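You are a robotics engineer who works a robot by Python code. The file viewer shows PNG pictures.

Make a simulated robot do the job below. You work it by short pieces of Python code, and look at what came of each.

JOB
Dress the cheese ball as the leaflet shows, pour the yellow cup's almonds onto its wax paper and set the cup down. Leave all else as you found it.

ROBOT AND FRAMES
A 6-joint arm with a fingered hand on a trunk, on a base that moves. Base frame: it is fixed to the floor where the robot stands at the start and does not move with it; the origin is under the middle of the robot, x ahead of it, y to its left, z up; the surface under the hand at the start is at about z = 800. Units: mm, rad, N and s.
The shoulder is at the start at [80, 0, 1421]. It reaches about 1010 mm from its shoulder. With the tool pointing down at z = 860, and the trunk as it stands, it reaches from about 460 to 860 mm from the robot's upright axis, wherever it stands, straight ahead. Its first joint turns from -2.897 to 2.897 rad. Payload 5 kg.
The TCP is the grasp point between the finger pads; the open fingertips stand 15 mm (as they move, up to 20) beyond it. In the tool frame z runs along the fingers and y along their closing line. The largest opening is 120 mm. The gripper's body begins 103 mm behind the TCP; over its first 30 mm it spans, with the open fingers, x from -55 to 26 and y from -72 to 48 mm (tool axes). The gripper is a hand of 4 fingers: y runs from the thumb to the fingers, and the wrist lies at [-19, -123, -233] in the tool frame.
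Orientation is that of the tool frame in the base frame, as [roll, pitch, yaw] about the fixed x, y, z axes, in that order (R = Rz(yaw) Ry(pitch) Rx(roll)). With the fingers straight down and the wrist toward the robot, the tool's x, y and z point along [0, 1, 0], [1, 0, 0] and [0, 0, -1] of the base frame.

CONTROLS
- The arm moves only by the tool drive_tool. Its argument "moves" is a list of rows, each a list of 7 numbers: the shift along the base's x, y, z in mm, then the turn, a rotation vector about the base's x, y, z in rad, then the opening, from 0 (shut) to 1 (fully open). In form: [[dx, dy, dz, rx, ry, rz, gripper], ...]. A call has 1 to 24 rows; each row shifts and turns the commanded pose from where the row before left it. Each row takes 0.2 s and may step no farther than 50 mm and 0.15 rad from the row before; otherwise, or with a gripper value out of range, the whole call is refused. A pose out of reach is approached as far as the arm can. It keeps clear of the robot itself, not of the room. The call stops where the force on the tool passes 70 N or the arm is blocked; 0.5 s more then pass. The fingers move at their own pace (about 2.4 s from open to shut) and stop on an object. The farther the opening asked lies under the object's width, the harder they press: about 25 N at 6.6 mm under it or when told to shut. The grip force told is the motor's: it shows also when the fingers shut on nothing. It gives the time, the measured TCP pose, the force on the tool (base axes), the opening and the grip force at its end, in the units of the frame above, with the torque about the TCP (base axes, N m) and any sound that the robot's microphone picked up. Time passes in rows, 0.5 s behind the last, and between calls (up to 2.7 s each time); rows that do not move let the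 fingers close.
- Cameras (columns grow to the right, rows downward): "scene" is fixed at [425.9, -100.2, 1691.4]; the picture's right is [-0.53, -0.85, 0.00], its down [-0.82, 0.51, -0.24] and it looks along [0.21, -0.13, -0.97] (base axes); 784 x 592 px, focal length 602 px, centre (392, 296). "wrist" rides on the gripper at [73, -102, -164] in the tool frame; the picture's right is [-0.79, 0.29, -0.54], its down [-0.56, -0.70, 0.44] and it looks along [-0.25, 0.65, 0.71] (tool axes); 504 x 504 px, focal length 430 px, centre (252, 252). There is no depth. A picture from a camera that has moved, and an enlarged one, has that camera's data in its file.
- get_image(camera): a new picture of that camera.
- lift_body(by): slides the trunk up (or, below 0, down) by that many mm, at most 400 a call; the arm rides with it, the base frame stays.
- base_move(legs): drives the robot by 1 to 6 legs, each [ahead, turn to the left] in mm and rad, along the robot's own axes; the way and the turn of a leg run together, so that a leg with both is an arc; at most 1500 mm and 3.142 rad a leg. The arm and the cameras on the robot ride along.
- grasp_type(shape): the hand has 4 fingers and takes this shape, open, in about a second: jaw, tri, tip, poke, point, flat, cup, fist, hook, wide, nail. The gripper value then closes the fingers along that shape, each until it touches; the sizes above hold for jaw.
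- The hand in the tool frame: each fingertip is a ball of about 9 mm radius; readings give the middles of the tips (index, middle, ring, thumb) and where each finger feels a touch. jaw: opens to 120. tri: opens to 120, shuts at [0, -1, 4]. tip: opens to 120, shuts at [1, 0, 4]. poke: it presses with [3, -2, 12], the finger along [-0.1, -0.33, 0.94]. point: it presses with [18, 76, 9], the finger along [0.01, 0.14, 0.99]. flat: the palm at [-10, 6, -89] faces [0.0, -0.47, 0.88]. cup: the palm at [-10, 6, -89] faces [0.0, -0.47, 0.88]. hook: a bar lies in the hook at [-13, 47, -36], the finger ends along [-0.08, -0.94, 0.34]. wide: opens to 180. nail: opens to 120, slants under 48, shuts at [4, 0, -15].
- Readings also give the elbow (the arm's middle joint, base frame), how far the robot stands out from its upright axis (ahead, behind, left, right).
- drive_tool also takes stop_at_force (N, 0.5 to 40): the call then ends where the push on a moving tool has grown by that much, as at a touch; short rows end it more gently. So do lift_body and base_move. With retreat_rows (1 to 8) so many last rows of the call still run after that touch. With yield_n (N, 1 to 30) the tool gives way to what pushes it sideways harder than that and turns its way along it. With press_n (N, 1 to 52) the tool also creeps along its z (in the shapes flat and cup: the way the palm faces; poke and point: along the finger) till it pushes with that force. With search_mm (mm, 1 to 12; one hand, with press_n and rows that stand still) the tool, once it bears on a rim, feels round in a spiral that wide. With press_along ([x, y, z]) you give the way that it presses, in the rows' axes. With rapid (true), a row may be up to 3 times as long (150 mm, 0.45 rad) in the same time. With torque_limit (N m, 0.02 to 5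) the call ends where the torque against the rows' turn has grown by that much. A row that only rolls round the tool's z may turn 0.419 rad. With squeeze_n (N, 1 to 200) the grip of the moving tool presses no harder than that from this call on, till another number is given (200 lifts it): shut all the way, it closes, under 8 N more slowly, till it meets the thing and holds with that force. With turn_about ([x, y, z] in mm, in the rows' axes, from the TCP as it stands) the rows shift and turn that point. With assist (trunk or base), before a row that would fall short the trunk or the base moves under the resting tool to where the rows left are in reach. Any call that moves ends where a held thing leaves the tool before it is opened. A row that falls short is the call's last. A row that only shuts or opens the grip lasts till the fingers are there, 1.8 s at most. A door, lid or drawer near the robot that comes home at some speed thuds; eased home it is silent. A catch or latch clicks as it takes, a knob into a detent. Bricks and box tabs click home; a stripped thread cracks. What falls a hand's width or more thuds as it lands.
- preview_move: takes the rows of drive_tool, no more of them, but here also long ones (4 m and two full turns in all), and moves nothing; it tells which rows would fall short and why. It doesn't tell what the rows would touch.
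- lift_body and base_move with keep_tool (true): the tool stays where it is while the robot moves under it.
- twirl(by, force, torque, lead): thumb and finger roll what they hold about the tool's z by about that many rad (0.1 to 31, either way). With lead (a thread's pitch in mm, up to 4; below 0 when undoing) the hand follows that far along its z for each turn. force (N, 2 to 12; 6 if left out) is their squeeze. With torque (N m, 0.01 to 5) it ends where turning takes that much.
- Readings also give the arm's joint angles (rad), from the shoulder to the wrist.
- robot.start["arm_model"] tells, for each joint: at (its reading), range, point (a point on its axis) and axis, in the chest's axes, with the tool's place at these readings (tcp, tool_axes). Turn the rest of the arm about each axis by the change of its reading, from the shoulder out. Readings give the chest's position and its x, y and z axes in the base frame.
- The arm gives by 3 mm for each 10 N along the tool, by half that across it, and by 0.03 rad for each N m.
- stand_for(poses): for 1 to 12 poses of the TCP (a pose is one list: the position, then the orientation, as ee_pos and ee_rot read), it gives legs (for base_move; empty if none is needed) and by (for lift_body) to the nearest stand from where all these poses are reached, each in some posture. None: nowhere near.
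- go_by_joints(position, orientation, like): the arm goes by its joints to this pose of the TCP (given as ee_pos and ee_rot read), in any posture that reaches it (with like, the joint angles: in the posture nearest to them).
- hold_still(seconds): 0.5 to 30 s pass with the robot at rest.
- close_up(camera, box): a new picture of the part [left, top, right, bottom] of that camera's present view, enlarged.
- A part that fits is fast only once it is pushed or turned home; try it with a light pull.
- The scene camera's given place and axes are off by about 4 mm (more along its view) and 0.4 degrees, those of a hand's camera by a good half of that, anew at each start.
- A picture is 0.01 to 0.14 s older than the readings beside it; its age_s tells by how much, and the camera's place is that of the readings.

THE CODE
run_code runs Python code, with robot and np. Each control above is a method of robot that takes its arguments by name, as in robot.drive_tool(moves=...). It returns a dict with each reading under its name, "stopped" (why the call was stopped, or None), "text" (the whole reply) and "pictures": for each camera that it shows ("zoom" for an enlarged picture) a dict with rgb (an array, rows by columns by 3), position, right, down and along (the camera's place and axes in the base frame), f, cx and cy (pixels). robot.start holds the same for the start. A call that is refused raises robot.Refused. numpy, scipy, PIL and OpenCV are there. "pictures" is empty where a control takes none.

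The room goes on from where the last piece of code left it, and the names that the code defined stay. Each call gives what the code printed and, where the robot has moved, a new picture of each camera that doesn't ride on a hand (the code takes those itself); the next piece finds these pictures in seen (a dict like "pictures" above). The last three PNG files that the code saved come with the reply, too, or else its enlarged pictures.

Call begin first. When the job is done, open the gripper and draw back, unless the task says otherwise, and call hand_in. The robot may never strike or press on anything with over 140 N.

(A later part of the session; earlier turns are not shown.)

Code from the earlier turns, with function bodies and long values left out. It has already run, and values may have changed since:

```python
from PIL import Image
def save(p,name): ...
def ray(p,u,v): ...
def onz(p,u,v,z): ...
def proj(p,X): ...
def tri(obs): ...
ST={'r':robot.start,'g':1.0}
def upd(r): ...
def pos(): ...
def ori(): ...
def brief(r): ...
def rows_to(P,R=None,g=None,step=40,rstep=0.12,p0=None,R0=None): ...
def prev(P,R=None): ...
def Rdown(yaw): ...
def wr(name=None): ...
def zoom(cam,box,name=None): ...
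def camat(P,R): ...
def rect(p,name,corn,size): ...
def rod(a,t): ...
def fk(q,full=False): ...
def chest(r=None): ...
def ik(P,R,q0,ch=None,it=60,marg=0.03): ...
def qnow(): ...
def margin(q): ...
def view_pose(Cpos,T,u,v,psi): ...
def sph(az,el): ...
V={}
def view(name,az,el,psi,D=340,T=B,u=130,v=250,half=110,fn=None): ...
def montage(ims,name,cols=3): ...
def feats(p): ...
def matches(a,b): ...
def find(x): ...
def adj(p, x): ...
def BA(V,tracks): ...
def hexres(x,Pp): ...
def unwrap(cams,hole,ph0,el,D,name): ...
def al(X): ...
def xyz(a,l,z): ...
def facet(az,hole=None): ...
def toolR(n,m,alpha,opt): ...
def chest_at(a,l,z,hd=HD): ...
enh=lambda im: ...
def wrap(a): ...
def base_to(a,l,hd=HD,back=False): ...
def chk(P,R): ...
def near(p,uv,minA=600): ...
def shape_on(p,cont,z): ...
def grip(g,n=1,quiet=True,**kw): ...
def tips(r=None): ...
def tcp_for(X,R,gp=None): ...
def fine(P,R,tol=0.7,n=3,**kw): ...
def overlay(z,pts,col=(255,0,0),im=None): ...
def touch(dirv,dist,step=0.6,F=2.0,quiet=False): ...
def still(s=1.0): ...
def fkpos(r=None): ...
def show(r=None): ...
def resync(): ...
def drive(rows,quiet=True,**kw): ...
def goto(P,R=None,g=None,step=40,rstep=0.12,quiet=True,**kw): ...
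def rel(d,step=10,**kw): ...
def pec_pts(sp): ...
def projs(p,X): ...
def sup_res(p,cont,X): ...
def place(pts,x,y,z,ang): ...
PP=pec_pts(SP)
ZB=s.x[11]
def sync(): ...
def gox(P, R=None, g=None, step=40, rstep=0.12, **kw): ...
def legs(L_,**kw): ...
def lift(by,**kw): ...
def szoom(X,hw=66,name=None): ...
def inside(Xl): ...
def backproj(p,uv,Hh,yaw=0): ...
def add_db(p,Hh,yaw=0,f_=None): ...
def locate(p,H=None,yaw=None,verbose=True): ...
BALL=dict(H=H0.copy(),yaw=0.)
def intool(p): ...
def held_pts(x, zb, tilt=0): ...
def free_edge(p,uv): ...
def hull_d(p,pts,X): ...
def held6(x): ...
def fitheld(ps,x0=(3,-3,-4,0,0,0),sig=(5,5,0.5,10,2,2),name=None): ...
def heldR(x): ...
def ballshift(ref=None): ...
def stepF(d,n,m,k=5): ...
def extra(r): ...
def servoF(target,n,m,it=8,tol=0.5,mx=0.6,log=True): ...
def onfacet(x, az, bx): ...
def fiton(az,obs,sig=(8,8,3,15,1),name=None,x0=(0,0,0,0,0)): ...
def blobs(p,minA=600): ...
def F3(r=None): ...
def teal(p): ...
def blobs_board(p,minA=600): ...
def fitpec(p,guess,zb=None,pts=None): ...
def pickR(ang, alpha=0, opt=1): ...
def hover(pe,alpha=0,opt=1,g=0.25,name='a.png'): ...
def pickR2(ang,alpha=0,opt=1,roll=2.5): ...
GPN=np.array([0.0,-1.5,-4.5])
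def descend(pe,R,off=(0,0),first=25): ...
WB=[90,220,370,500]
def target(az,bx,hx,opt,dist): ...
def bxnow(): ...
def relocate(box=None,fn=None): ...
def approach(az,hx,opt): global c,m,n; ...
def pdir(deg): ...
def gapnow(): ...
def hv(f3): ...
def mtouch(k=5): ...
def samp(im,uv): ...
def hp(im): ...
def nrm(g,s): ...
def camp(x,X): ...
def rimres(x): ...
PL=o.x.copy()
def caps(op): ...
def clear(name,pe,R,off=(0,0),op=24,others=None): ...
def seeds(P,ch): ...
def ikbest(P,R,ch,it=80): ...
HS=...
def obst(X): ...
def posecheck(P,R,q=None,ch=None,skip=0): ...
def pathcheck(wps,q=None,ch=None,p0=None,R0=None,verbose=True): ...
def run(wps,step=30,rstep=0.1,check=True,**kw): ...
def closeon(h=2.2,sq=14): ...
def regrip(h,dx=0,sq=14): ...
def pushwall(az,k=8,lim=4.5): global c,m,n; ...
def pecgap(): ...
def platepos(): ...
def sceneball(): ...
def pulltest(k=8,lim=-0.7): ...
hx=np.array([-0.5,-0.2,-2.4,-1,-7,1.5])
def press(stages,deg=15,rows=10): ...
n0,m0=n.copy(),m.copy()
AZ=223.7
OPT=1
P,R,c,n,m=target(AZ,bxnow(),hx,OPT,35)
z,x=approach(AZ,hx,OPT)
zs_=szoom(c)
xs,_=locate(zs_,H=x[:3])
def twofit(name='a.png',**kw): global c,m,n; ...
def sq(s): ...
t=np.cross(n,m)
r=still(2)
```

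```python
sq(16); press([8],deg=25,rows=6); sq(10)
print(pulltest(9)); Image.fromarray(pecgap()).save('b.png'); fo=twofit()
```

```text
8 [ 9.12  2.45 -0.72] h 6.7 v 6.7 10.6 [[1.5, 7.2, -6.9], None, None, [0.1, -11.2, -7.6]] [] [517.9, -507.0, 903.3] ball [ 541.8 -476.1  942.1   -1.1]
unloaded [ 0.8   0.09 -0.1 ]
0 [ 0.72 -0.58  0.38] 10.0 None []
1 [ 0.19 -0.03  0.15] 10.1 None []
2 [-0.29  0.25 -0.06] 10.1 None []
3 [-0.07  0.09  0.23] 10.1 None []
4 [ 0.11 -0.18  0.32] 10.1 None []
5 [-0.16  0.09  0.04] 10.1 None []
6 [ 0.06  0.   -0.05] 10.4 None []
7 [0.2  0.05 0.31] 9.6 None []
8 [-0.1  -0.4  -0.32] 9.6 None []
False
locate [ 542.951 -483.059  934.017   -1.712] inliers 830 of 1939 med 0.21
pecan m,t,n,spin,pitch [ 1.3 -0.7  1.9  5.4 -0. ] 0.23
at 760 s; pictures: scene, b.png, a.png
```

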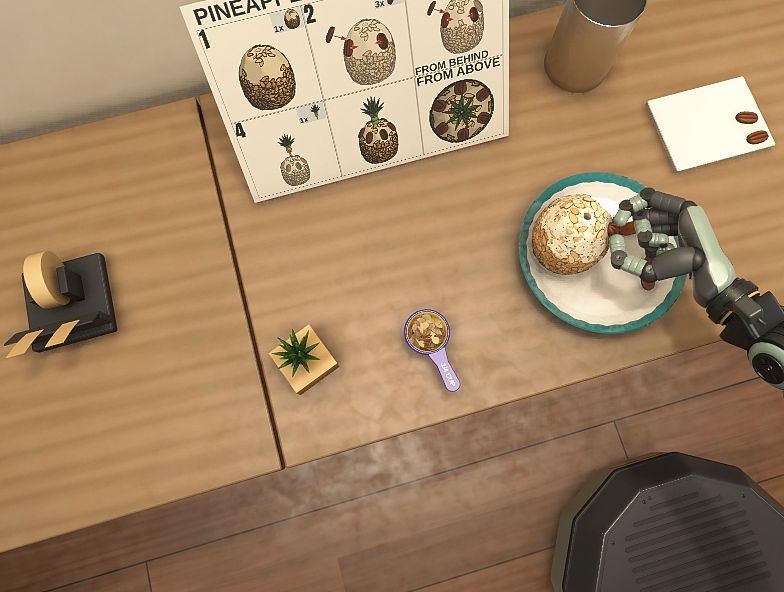

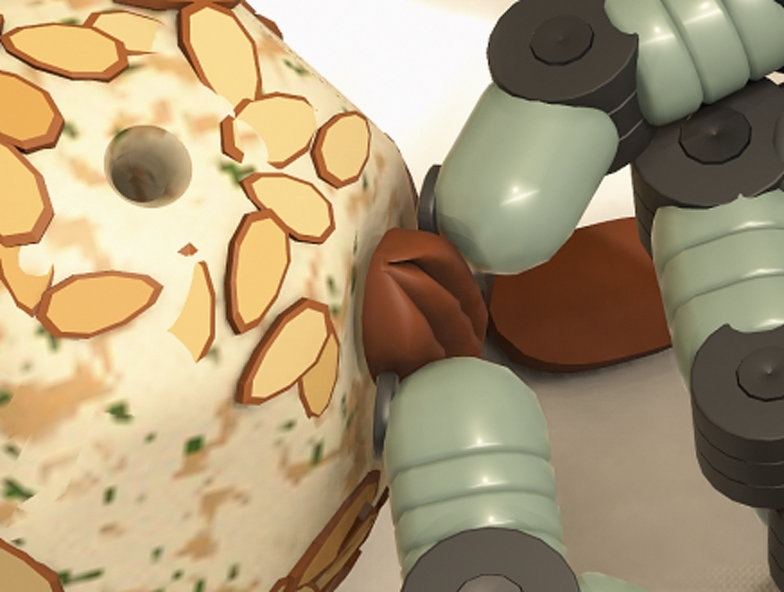

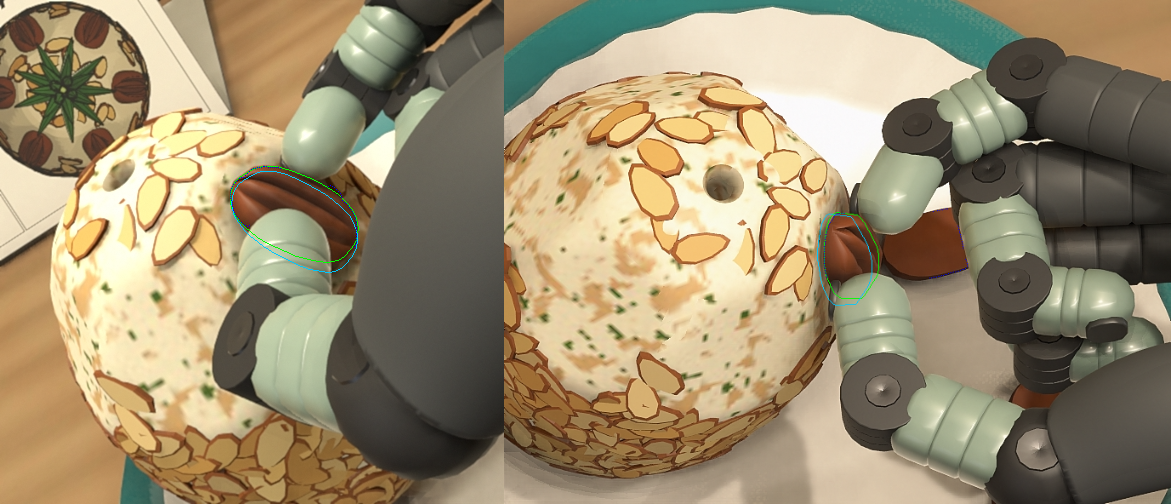

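```python
def servo3(tg,it=8,tol=(0.6,0.35,0.35),mx=0.5,log=True):
    t=np.cross(n,m); f3,r=stepF(np.zeros(3),n,m,5)
    for i in range(it):
        e=np.array(tg)-f3
        if np.all(np.abs(e)<tol): break
        d=np.clip(e/np.array([4,6,6]),-mx,mx)*(np.abs(e)>np.array(tol)*0.6)
        f3,r=stepF(-(d[0]*n+d[1]*m+d[2]*t),n,m,5)
        if log: print('   ',d.round(2),f3.round(2),r['opening'])
        if r['stopped']: break
    return f3
t=np.cross(n,m); r=rel(-m*0.5+t*0.5,step=1); r=touch(-n,6,step=0.3,F=1.8,quiet=True)
for tg in[(3,0,0),(5,0,0),(7,0,0)]: print(tg); f3=servo3(tg)
r=still(3); print(F3()); fo=twofit(); ims=[pecgap()]
for s_ in(6,3,1.5):
    r=drive([[0,0,0,0,0,0,0]]*5,squeeze_n=s_); print('squeeze',s_,F3(),r['opening'],r['grip_force'],r.get('touch')); ims.append(pecgap())
montage(ims,'b.png',2)
```

```text
clock:762.3 | ee_pos:[517.1, -507.9, 904.3] | ee_rot:[3.133, -1.168, 0.714] | ft_force:[-0.6, -0.3, 0.5] | moment:[0.03, 0.01, 0.03] | opening:9.6 | grip_force:10.1 | joint angles:[-0.246, 0.035, 0.0, 1.604, 0.131, -0.387, 1.178] | elbow:[-73.8, -545.5, 992.6] | STOP: stopped in row 9: the force on the tool changed by as much as was asked; the commanded pose now lies on the row's line, as far along as the tool got
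    touch: [[-0.6, 5.7, -7.3], -, -, [-0.6, -11.7, -5.7]] / joints allow a turn about the tool's z of: [2.618, 0.0] / stopped in row 9: the force on the tool changed by as much as was asked; the commanded pose now lies on the row's line, as far along as the tool got
(3, 0, 0)
    [ 0.5 -0.   0. ] [ 0.48  0.13 -0.24] 9.7
    [ 0.5  -0.    0.04] [ 0.47 -0.13  1.73] 9.7
    [ 0.5   0.   -0.29] [ 1.89 -1.19 -0.01] 9.8
    [0.28 0.2  0.  ] [ 1.93 -1.51 -0.55] 9.8
    [0.27 0.25 0.09] [ 3.14 -0.92 -0.44] 9.8
    [-0.    0.15  0.07] [ 2.86 -0.58 -0.27] 9.8
    [0.   0.1  0.05] [ 2.45  0.41 -0.36] 9.9
    [ 0.14 -0.07  0.06] [ 2.31  0.82 -0.32] 9.9
(5, 0, 0)
    [ 0.5  -0.27  0.11] [3.25 1.37 0.53] 9.8
    [ 0.44 -0.23 -0.09] [4.9  0.38 0.71] 9.9
    [ 0.   -0.06 -0.12] [5.   0.32 0.63] 9.9
    [ 0.   -0.05 -0.11] [ 2.96 -0.08 -0.83] 9.8
    [0.5  0.   0.14] [ 3.85 -1.38 -0.45] 10.6
    [0.29 0.23 0.07] [ 5.1  -0.51  0.26] 11.0
    [-0.    0.08 -0.04] [ 5.32 -0.67  0.36] 11.0
    [-0.    0.11 -0.06] [ 5.43 -0.61  0.1 ] 11.0
(7, 0, 0)
    [0.5  0.05 0.06] [ 4.6  -0.22  0.01] 10.7
    [ 0.5   0.04 -0.  ] [5.63 0.93 0.47] 11.2
    [ 0.34 -0.16 -0.08] [6.04 1.13 0.63] 11.2
    [ 0.24 -0.19 -0.11] [ 5.67 -0.43  0.33] 11.2
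    [ 0.33  0.07 -0.06] [6.51 0.61 0.59] 11.3
    [ 0.12 -0.1  -0.1 ] [7.68 0.07 0.29] 11.3
    [-0.17 -0.   -0.05] [ 7.72 -0.04  0.26] 11.3
    [-0.18  0.   -0.04] [ 5.74 -0.67  0.27] 11.5
[ 5.9  -0.78  0.32]
locate [ 543.303 -480.345  933.745   -2.78 ] inliers 835 of 1936 med 0.21
pecan m,t,n,spin,pitch [ 0.5  0.8  0.5  2.6 -0.1] 0.17
squeeze 6 [ 5.73 -0.48  0.37] 11.6 6.6 [[0.4, 5.9, -8.1], None, None, [0.3, -11.8, -7.7]]
squeeze 3 [ 5.65 -0.46  0.18] 11.7 3.5 [[0.5, 6.8, -7.6], None, None, [0.4, -12.5, -8.3]]
squeeze 1.5 [ 5.19 -0.21  0.43] 11.9 1.0 [[-0.5, 6.5, -7.4], None, None, [-0.5, -12.3, -8.0]]
at 805 s; pictures: scene, a.png, b.png
```

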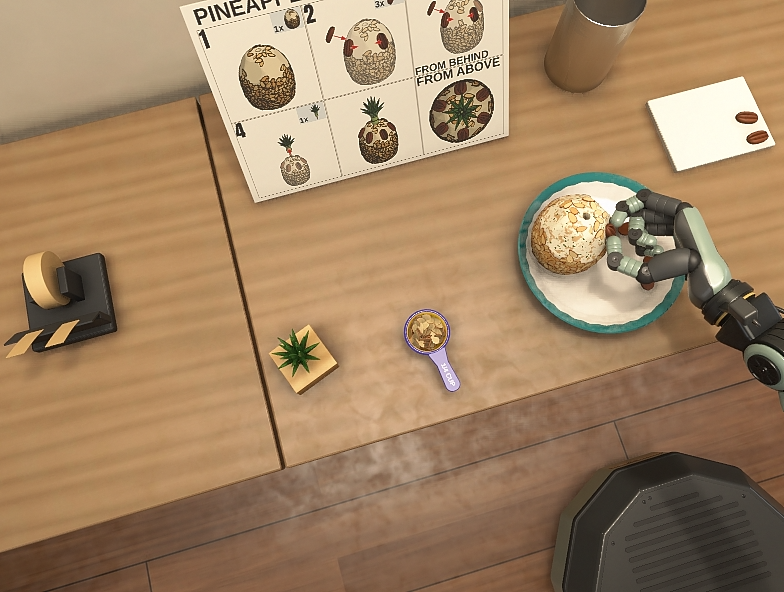

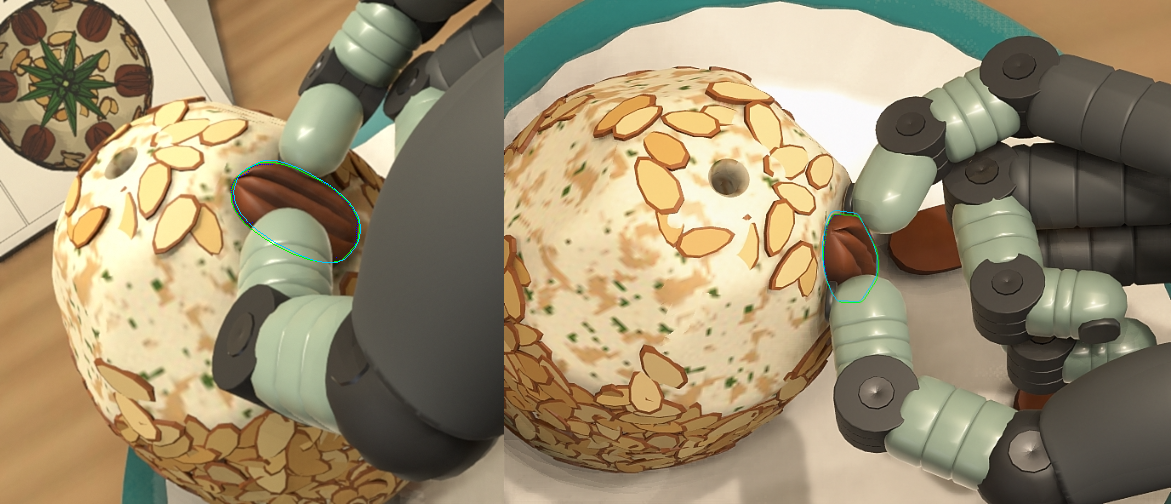

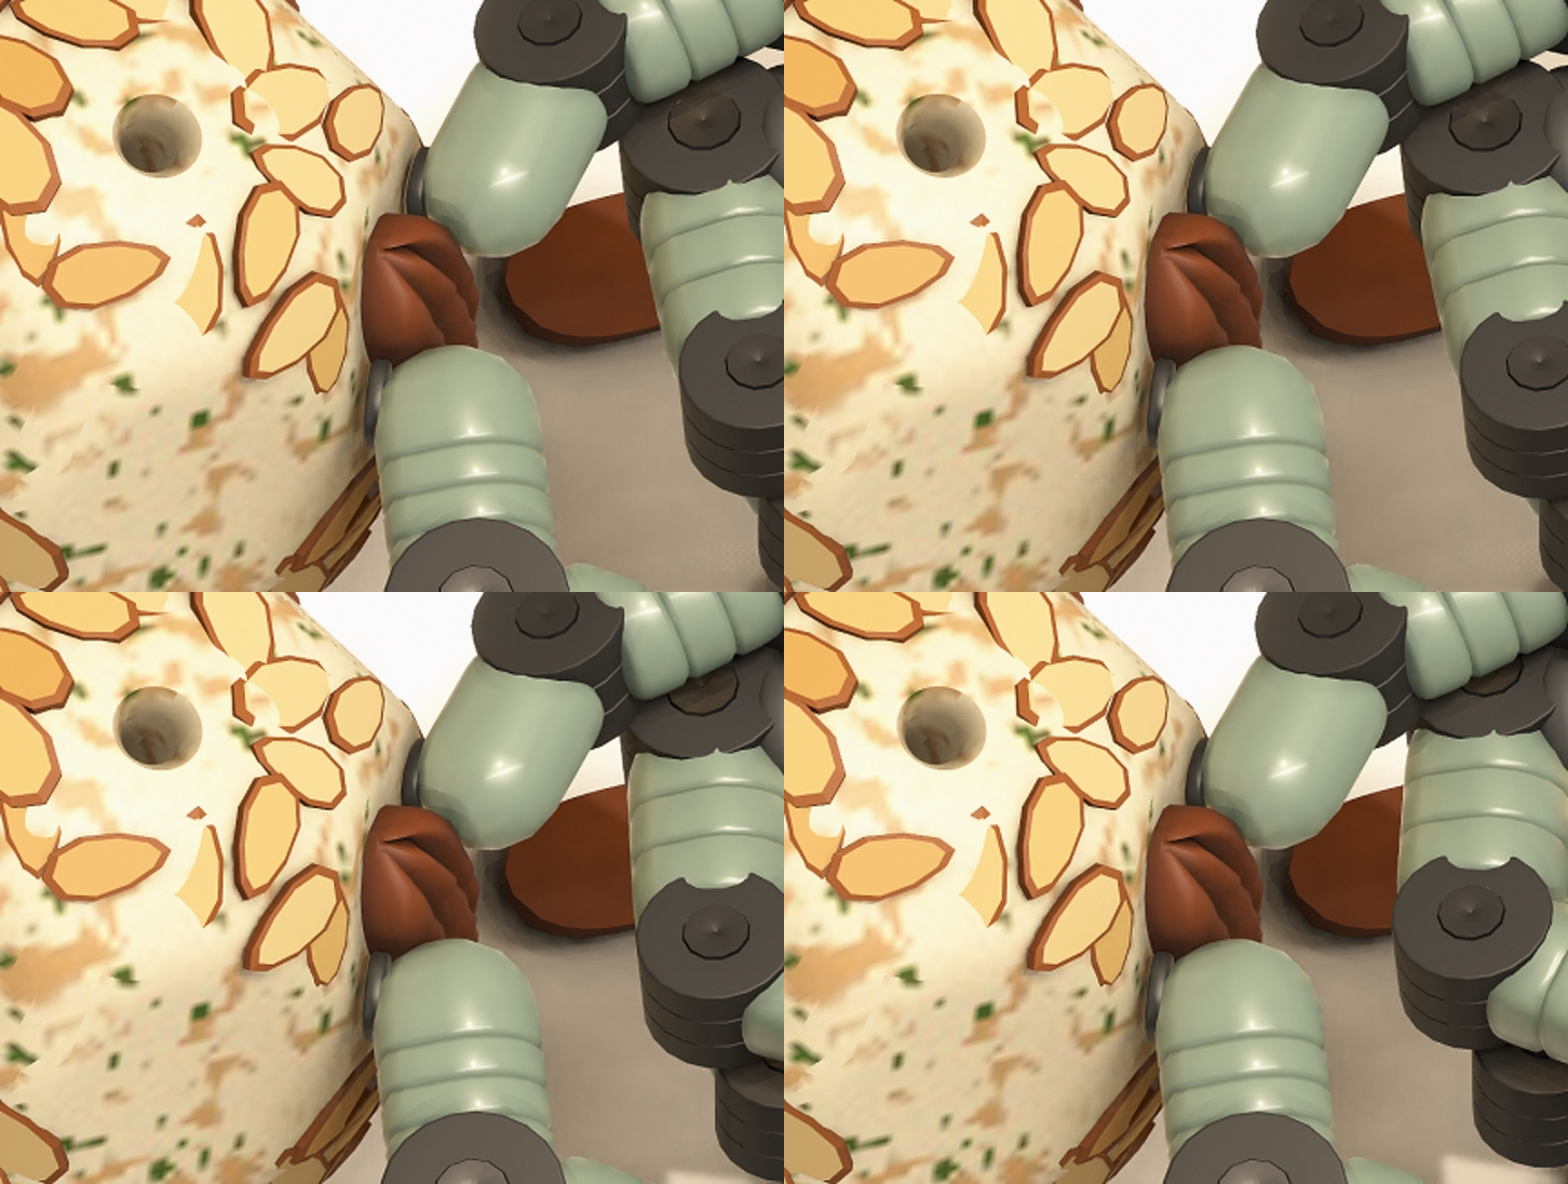

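```python
r=drive([[0,0,0,0,0,0,0.17]]*3); print(F3(),extra(r)); show()
ims=[pecgap()]; r=still(1); ims.append(pecgap()); montage(ims,'b.png',2); z=zoom('wrist',WB,'a.png')
```

```text
[ 0.24  0.27 -0.04] []
[516.9, -505.0, 903.5] F [-0.03, -0.08, 0.35] op 21.5 gf 0.1 (array([  3.1,  19.9, -14.3]), array([  2.8, -21.1, -16.1])) touch None None
at 808 s; pictures: scene, b.png, a.png
```

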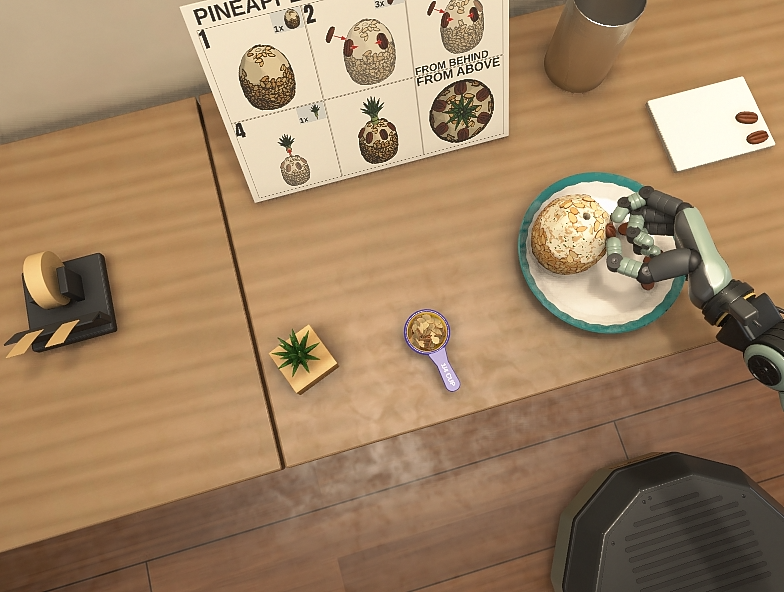

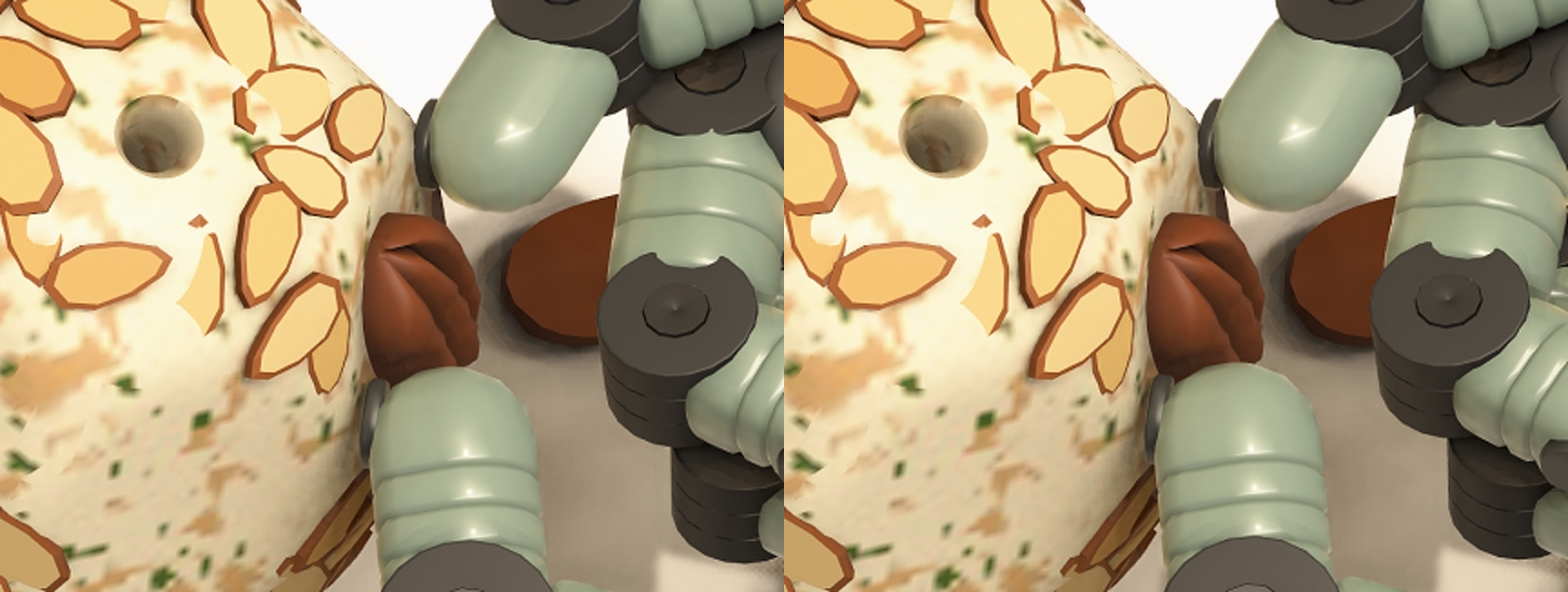

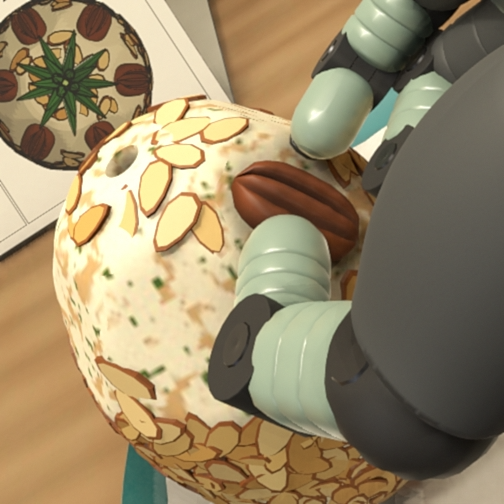

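```python
r=drive([[0,0,0,0,0,0,0.28]]*3); show(); ims=[pecgap()]
r=rel(n*6,step=1.5); r=rel(n*35,step=6); r=drive([[0,0,0,0,0,0,0.28]],squeeze_n=10); r=still(3); ims.append(pecgap()); montage(ims,'b.png',2)
fo=twofit()
```

```text
[516.9, -505.0, 903.4] F [-0.06, -0.05, 0.17] op 33.3 gf 0.0 (array([  3.3,  26.5, -14.8]), array([  2.1, -26.8, -16.2])) touch None None
locate [ 544.163 -483.023  933.291   -2.721] inliers 930 of 2001 med 0.19
pecan m,t,n,spin,pitch [ 0.4  0.9  0.4  1.9 -0.1] 0.18
at 815 s; pictures: scene, b.png, a.png
```

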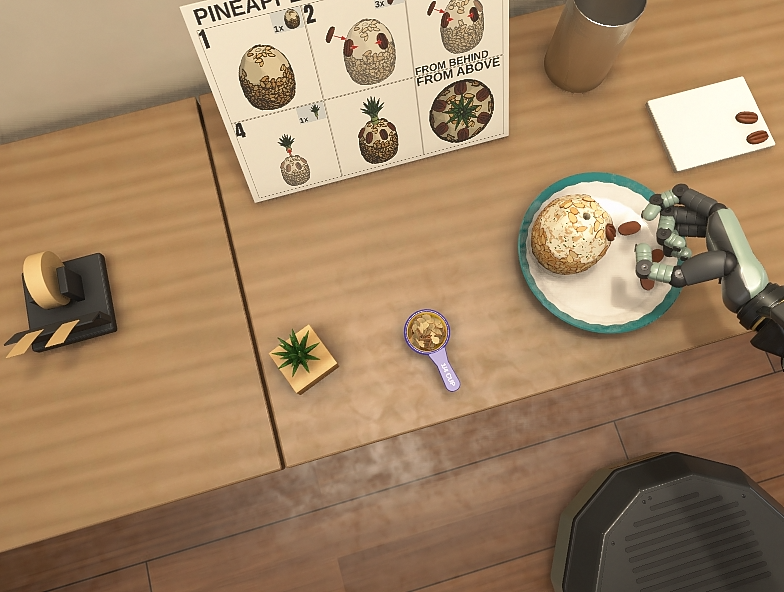

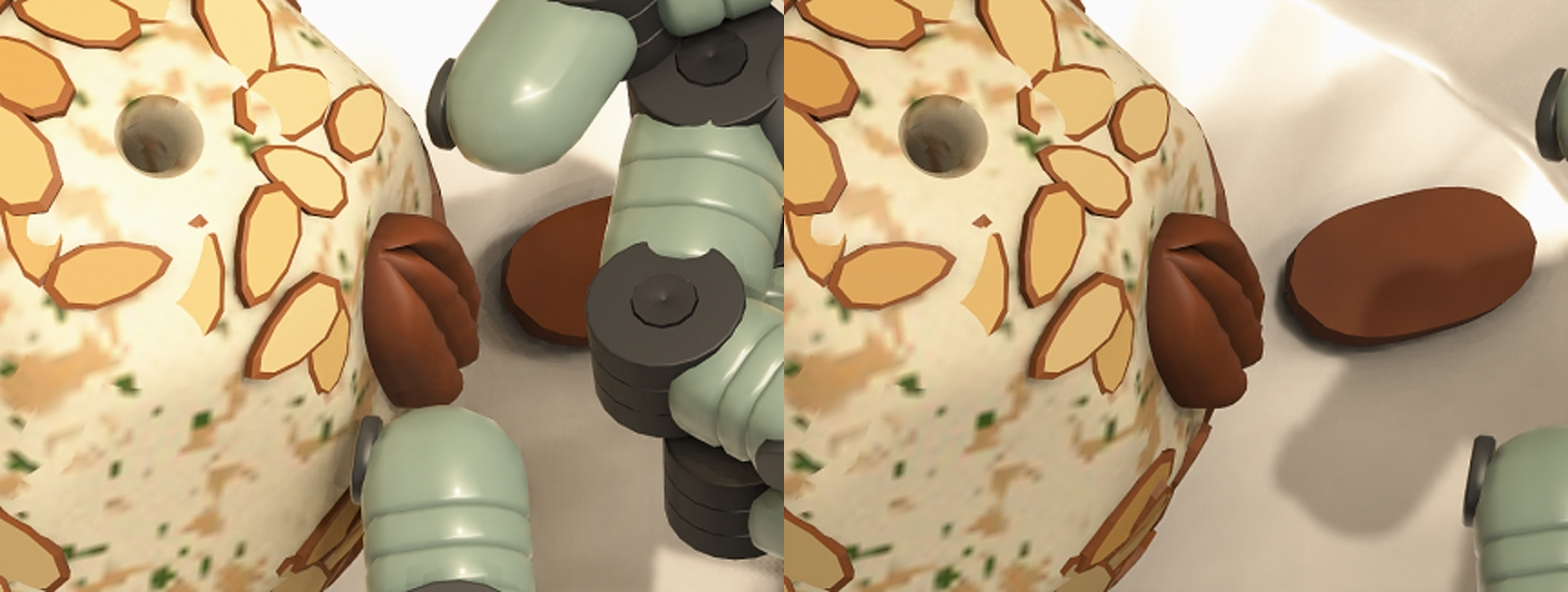

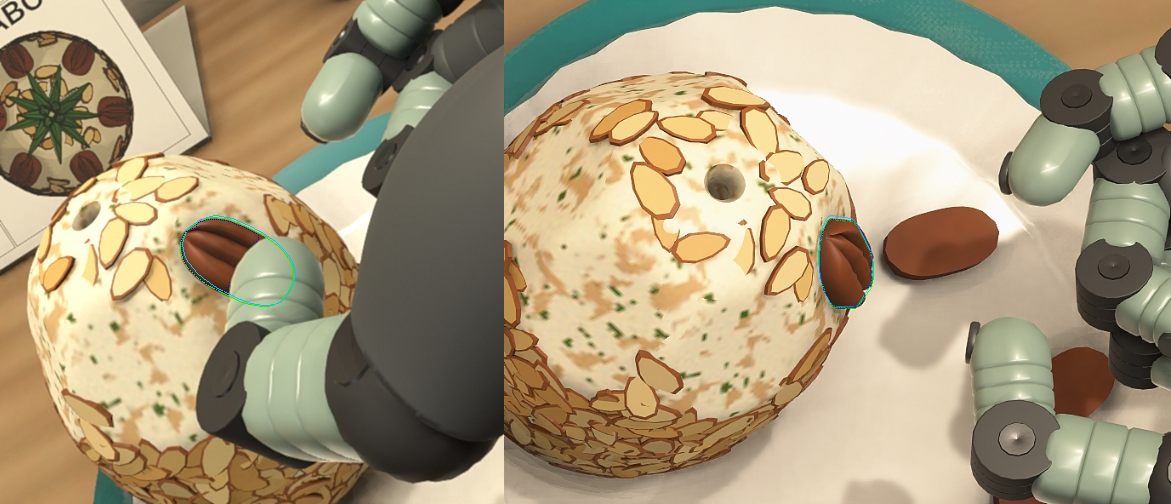

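```python
STUCK=[223.7]
r=rel([-20,-50,60],step=15)
Tp=np.array([470,-560,815.])
for nm,az,el,psi,D in [('q1',200,75,0,330),('q2',215,45,-0.7,330)]:
    P,R=view_pose(Tp+D*sph(az,el),Tp,130,250,psi)
    run([(P,R)]); r=still(0.5)
    V[nm]=zoom('wrist',[10,130,250,370],nm+'.png')
zpl=zoom('scene',[490,166,724,343],'a.png'); print(platepos())
```

```text
wp [ 456. -637.  945.] ok True margin 0.20 minJ2 -0.01 jump 0.14 (88, 'iDIP', 'ball') [-0.05  0.57  0.    1.51  0.2  -1.81 -0.54]
 wp [ 446. -644.  940.] ok True margin 0.22 minJ2 0.32 jump 0.11 (86, 'iDIP', 'ball') [ 0.13  0.32  0.    1.74  0.7  -1.6  -1.58]
[ 502.7 -519.6]
at 825 s; pictures: scene, q1.png, q2.png, a.png
```

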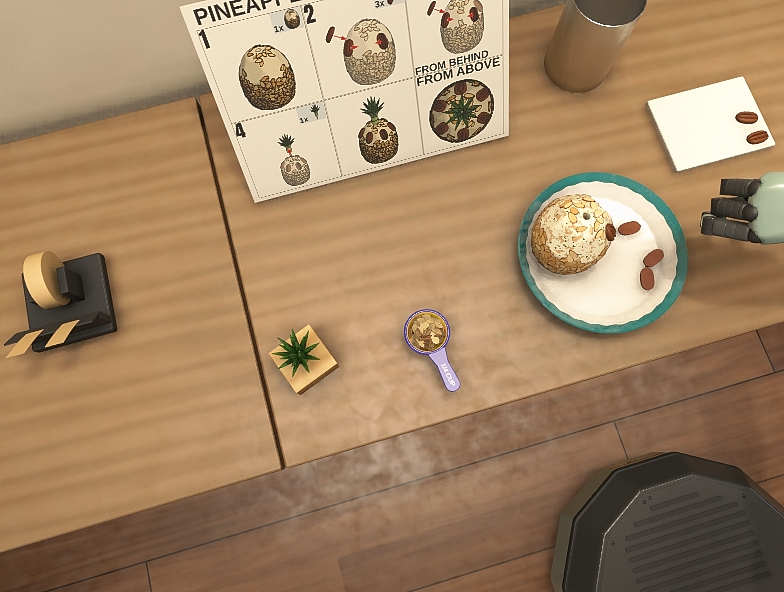

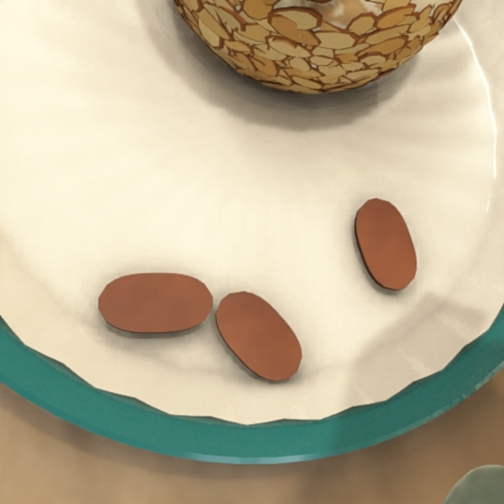

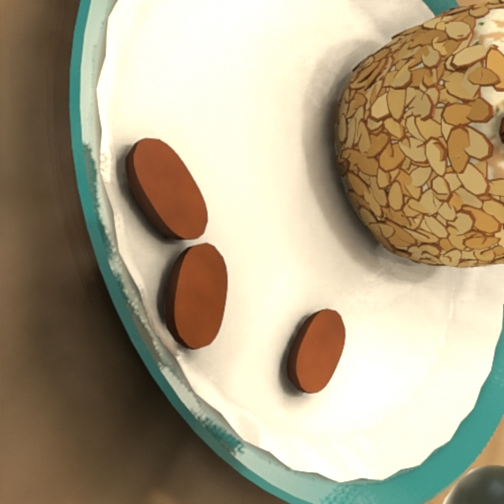

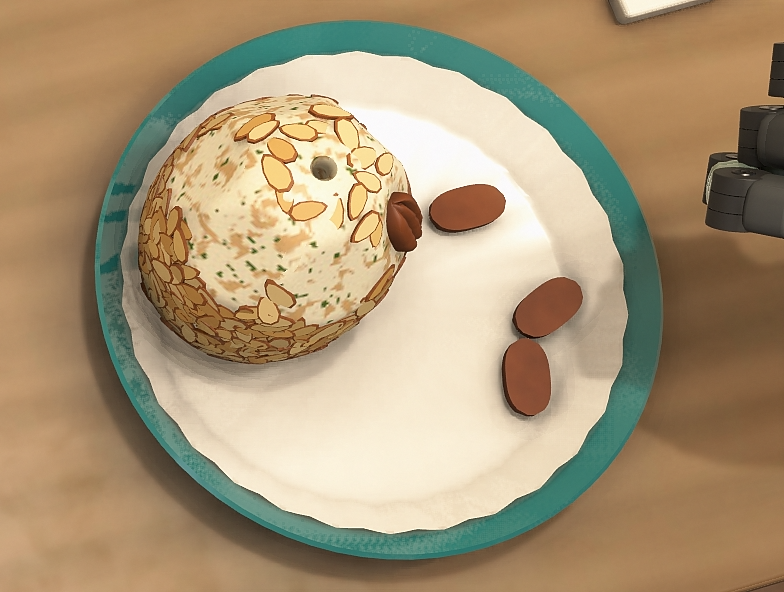

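```python
PL[:2]=[502.7,-519.6]; BALL['H']=np.array([543.5,-483,934.])
PPU=PP*[1,1,-1]+[0,0,8.2]
FAL={}
for nm,a,b,c_ in[('F1',(386,245),(318,351),(468,207)),('F2',(259,336),(198,295),(548,307)),('F3',(156,302),(168,188),(527,377))]:
    X,e=tri([(V['q1'],*a),(V['q2'],*b),(zpl,*c_)])
    cont=min(blobs_board(V['q1']),key=lambda q:np.linalg.norm(q[0]-a))[1]; s=shape_on(V['q1'],cont,X[2]); FAL[nm]=np.r_[X[:2],s[1]]
    print(nm,X,e,s,'r',np.linalg.norm(X[:2]-PL[:2]),'az',np.degrees(np.arctan2(*(X[:2]-PL[:2])[::-1]))%360)
ZP=809.0
def flipR(lean,head=163.7): return pickR(head,lean,1)   # +x side down, hand leaning toward 'head'
XF=xyz(520,-640,822); print(XF)
for head in(163.7,190,135):
  for a_,z_ in[(-50,1400),(-150,1400),(-150,1300),(-250,1300)]:
    R=flipR(85,head); P=tcp_for(XF,R,[0,-1.5,-7]); q=ikbest(P,R,chest_at(a_,-560,z_))
    print(head,a_,z_,q,posecheck(P,R,q,chest_at(a_,-560,z_)) if q is not None else None)
for hdg in(72,252):
    R=pickR2(hdg,30,-1,1.5); P=tcp_for([*FAL['F1'][:2],ZP+3],R,[-1.5,-1.5,-6]); q=ikbest(P,R,chest()); print(hdg,q,posecheck(P,R,q,skip=1))
```

```text
F1 [ 510.411 -583.013  817.205] [0.5 1.4 0.9] (array([ 510.692, -583.225]), np.float64(71.41321962215412), np.float64(34.75048119578838), np.float64(20.156717984282068)) r 63.87975255098183 az 276.93292519636753
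F2 [ 452.807 -584.468  817.431] [0.8 1.6 0.8] (array([ 453.554, -584.919]), np.float64(95.68805488933386), np.float64(34.60450763272377), np.float64(19.602379997868752)) r 81.83624056165246 az 232.43473349987696
F3 [ 431.651 -556.03   817.687] [1.2 1.8 0.7] (array([ 432.982, -556.72 ]), np.float64(146.51141681308076), np.float64(34.519410126093135), np.float64(18.801673319430847)) r 79.84433664339022 az 207.14609858856952
[ 319.472 -760.222  822.   ]
163.7 -50 1400 [ 0.647 -0.051  0.     1.344  1.579 -1.286  2.925] (7, 'iPIP', 'table')
163.7 -150 1400 [ 0.503  0.173  0.     1.074  1.64  -1.15   2.871] (7, 'iPIP', 'table')
163.7 -150 1300 None None
163.7 -250 1300 None None
190 -50 1400 [ 0.698  0.265  0.     0.945  1.421 -1.763  2.811] (2, 'cam', 'table')
190 -150 1400 None None
190 -150 1300 None None
190 -250 1300 None None
135 -50 1400 [ 0.325 -0.255  0.     1.533  1.969 -0.514  2.709] (7, 'iPIP', 'table')
135 -150 1400 [ 0.232 -0.024  0.     1.314  2.045 -0.427  2.653] (7, 'iPIP', 'table')
135 -150 1300 [ 0.232 -0.084  0.     1.68   1.324 -0.39  -2.851] (7, 'iPIP', 'table')
135 -250 1300 [ 0.18   0.161  0.     1.395  1.397 -0.331 -2.928] (7, 'iPIP', 'table')
72 [-0.033  0.28   0.     1.344  0.455 -0.913  0.109] (-19, 'ring', 'plate')
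252 None (-57, 'palm', 'ball')
at 825 s; pictures: none, as the robot has not moved
```

```python
_obst=obst
def obst(X):
    d=_obst(X); r_=np.linalg.norm(X[:2]-PL[:2]); prof=np.array([[0,809],[93,809],[120,830],[127,835],[127,800]])
    p=np.array([r_,X[2]]); dm=1e9
    for a,b in zip(prof[:-1],prof[1:]):
        tt=np.clip((p-a)@(b-a)/((b-a)@(b-a)),0,1); dm=min(dm,np.linalg.norm(p-a-tt*(b-a)))
    d['plate']=dm
    for az in STUCK:
        cc,nn,mm=facet(az+BALL['yaw'],BALL['H']); tt=np.clip((X-cc)@mm,-10,10); d['pec%d'%az]=np.linalg.norm(X-cc-tt*mm)-11
    return d
for head in(74,100,120):
  for a_,z_ in[(-50,1400),(-120,1400)]:
    R=flipR(85,head); P=tcp_for(xyz(505,-740,822),R,[0,-1.5,-7]); q=ikbest(P,R,chest_at(a_,-560,z_))
    print(head,a_,z_,q,posecheck(P,R,q,chest_at(a_,-560,z_)) if q is not None else None)
def hover2(pe,zb,pts,g=0.205,name='a.png',up=50,dz=40):
    R=pickR(pe[2]); P=tcp_for([pe[0],pe[1],zb+dz],R,GPN)+R.apply([-22,-8,0])
    grip(g); run([(P+[0,0,up],R),(P,R)],step=20); r=still(0.5)
    z=zoom('wrist',[90,230,330,470],name); pe2,e=fitpec(z,pe,zb,pts); sync(); print('pecan',pe2,e); return pe2
def descend(pe,R,off=(0,0),first=25,zb=None,gp=None,pre=3):
    zb=ZB if zb is None else zb; gp=GPN if gp is None else gp
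    X=np.array([pe[0],pe[1],zb])+pickR(pe[2]).apply([off[0],off[1],0])
    r=gox(tcp_for(X+[0,0,first],R,gp),R,step=12); r=gox(tcp_for(X+[0,0,pre],R,gp),R,step=6,stop_at_force=3)
    if not r['stopped']: r=touch([0,0,-1],pre+6,step=0.4,F=2.0,quiet=True)
    r=still(1); show(); print('tool point z',(pos()+ori().apply(gp))[2])
pe=hover2(FAL['F1'],ZP,PPU); Rt=pickR2(pe[2],6,-1,roll=1.5); print(posecheck(tcp_for([pe[0],pe[1],ZP],Rt,GPN),Rt)); descend(pe,Rt,zb=ZP)
z0=zoom('wrist',[170,250,330,410]); z1,z2=closeon(2.0,7); montage([z0['rgb'],z1['rgb'],z2['rgb']],'b.png')
```

```text
74 -50 1400 [-0.121  0.002  0.     1.286 -1.657 -1.041  0.34 ] (3, 'palm', 'table')
74 -120 1400 [-0.101  0.192  0.     1.049 -1.692 -1.027  0.397] (3, 'palm', 'table')
100 -50 1400 [ 0.125 -0.208  0.     1.493 -2.108 -0.397  0.651] (3, 'palm', 'table')
100 -120 1400 [ 0.099 -0.039  0.     1.331 -2.06  -0.415  0.606] (3, 'palm', 'table')
120 -50 1400 [ 0.459 -0.238  0.     1.519  2.112 -0.403  2.591] (7, 'iPIP', 'table')
120 -120 1400 [ 0.362 -0.085  0.     1.379  2.252 -0.319  2.47 ] (7, 'iPIP', 'table')
 wp [ 497. -602.  894.] ok True margin 0.46 minJ2 0.26 jump 0.12 (64, 'iDIP', 'ball') [-0.21  0.35  0.    1.63 -0.16 -1.35  0.24]
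 wp [ 497. -602.  844.] ok True margin 0.70 minJ2 0.32 jump 0.05 (31, 'iDIP', 'plate') [-0.21  0.32  0.    1.52 -0.16 -1.22  0.26]
pecan [ 510.53  -584.464   72.213] 0.14818773695306905
(5, 'iDIP', 'plate')
clock:835.1 | ee_pos:[511.8, -585.2, 807.9] | ee_rot:[3.116, -0.106, 1.256] | ft_force:[1.0, 0.3, 0.6] | moment:[-0.07, -0.02, 0.04] | opening:23.9 | grip_force:0.0 | joint angles:[-0.197, 0.314, 0.0, 1.403, -0.073, -1.044, 0.283] | elbow:[34.9, -560.0, 1023.3] | STOP: stopped in row 6: the force on the tool changed by as much as was asked; the commanded pose now lies on the row's line, as far along as the tool got
    touch: [-, -, [-43.4, 30.8, -32.3], -] / joints allow a turn about the tool's z of: [1.745, -1.571] / stopped in row 6: the force on the tool changed by as much as was asked; the commanded pose now lies on the row's line, as far along as the tool got
[511.9, -585.3, 807.9] F [-0.39, 0.55, 0.67] op 23.9 gf 0.0 (array([  4.6,  20.6, -14.5]), array([  3.2, -22.2, -16.5])) touch [None, None, [-43.6, 30.8, -33.1], None] None
tool point z 812.3351079544047
[512.0, -584.1, 811.2] F [0.14, 0.1, -0.08] op 0.0 gf 7.3 (array([  6.3,   4. , -16.3]), array([  2.7,  -9.7, -16.5])) touch None None
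[512.0, -584.1, 811.2] F [0.56, -0.37, -0.39] op 0.0 gf 7.0 (array([  6.3,   4. , -16.3]), array([  2.7,  -9.7, -16.5])) touch None None
[509.8, -585.5, 820.2] F [-0.17, 0.08, 0.15] op 0.0 gf 7.5 (array([  6.3,   4. , -16.3]), array([  2.7,  -9.7, -16.5])) touch None None
at 843 s; pictures: scene, a.png, b.png
```

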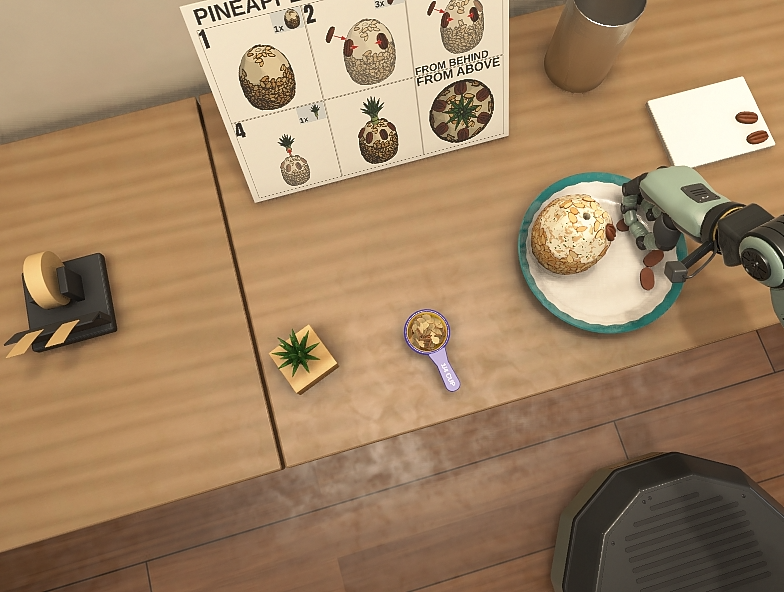

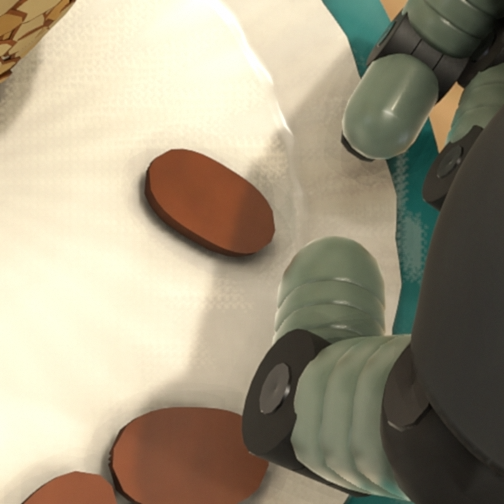

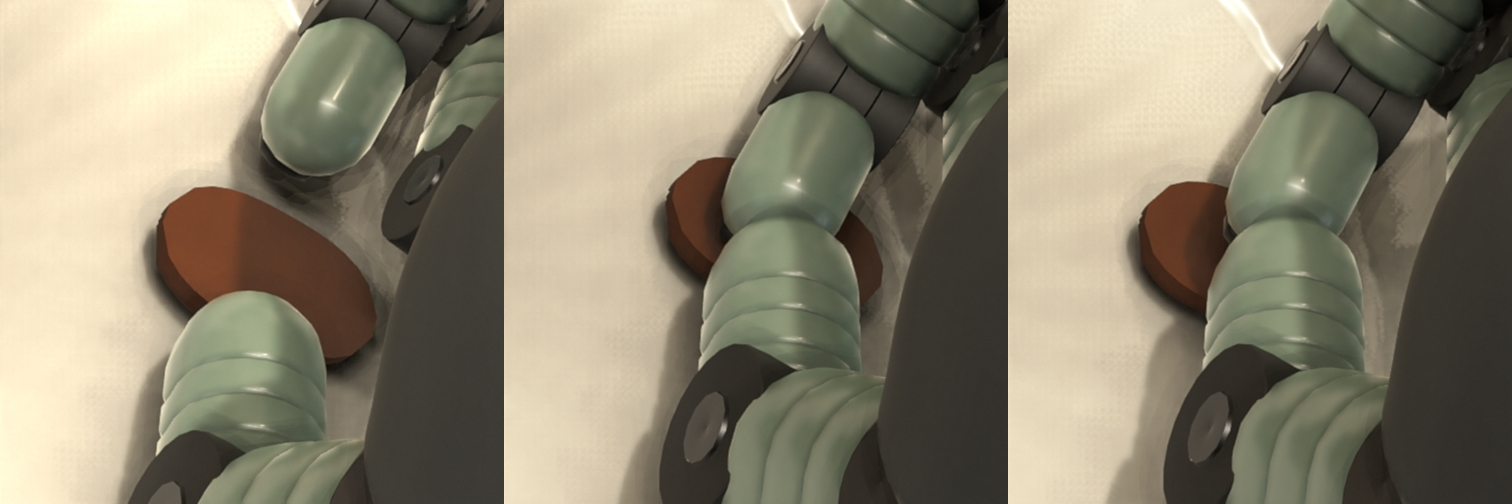

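```python
HS[4]=(-37,28,-44,13)
r=rel([0,0,15]); pe=hover2(pe,ZP,PPU,up=5); Rt=pickR2(pe[2],3,1,roll=1.5); print(posecheck(tcp_for([pe[0],pe[1],ZP],Rt,GPN),Rt),posecheck(tcp_for([pe[0],pe[1],ZP],Rt,GPN),Rt,skip=6))
descend(pe,Rt,zb=ZP,gp=np.array([2,-1.5,-4.]))
z0=zoom('wrist',[170,250,330,410]); z1,z2=closeon(1.5,7); montage([z0['rgb'],z1['rgb'],z2['rgb']],'b.png')
```

```text
wp [ 498. -603.  850.] ok True margin 0.78 minJ2 0.32 jump 0.05 (32, 'iDIP', 'plate') [-0.2   0.32  0.    1.53 -0.15 -1.23  0.24]
 wp [ 498. -603.  844.] ok True margin 0.79 minJ2 0.32 jump 0.01 (30, 'iDIP', 'plate') [-0.2   0.32  0.    1.52 -0.15 -1.21  0.24]
pecan [ 518.894 -587.331   79.18 ] 0.1698945197624725
(4, 'iDIP', 'plate') (11, 'tIP', 'plate')
clock:854.1 | ee_pos:[520.5, -588.8, 803.1] | ee_rot:[3.118, 0.056, 1.376] | ft_force:[0.7, 0.8, 1.9] | moment:[-0.01, -0.04, 0.04] | opening:24.0 | grip_force:0.1 | joint angles:[-0.23, 0.356, 0.0, 1.337, -0.159, -1.037, 0.161] | elbow:[51.7, -552.1, 1032.0] | STOP: stopped in row 21: the force on the tool changed by as much as was asked; the commanded pose now lies on the row's line, as far along as the tool got
    touch: [[8.5, 16.1, -4.8], -, -, -] / joints allow a turn about the tool's z of: [1.396, -1.571] / stopped in row 21: the force on the tool changed by as much as was asked; the commanded pose now lies on the row's line, as far along as the tool got
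[520.5, -588.8, 803.2] F [0.04, 0.12, 1.9] op 23.9 gf 0.1 (array([  4.1,  20.8, -14.4]), array([  2.9, -21.9, -16.9])) touch [[8.8, 15.5, -5.7], None, None, None] None
tool point z 807.0453465112261
[520.0, -588.9, 805.4] F [-1.21, 0.49, 3.15] op 12.7 gf 6.9 (array([  4.9,  12.6, -14.9]), array([  2.7, -18. , -17.2])) touch [[3.5, 6.9, -11.9], None, None, [1.3, -11.5, -9.3]] None
[520.0, -588.9, 805.4] F [-0.84, 0.06, 3.22] op 12.7 gf 7.1 (array([  4.9,  12.6, -14.9]), array([  2.7, -18. , -17.2])) touch [[2.6, 7.5, -11.7], None, None, [2.1, -12.3, -9.0]] None
[521.2, -588.4, 814.4] F [0.03, 0.15, -0.17] op 10.9 gf 6.1 (array([  4.9,  12.6, -14.9]), array([  2.7, -18. , -17.2])) touch [[3.1, 6.0, -12.1], None, None, [1.1, -10.5, -7.4]] None
at 862 s; pictures: scene, a.png, b.png
```

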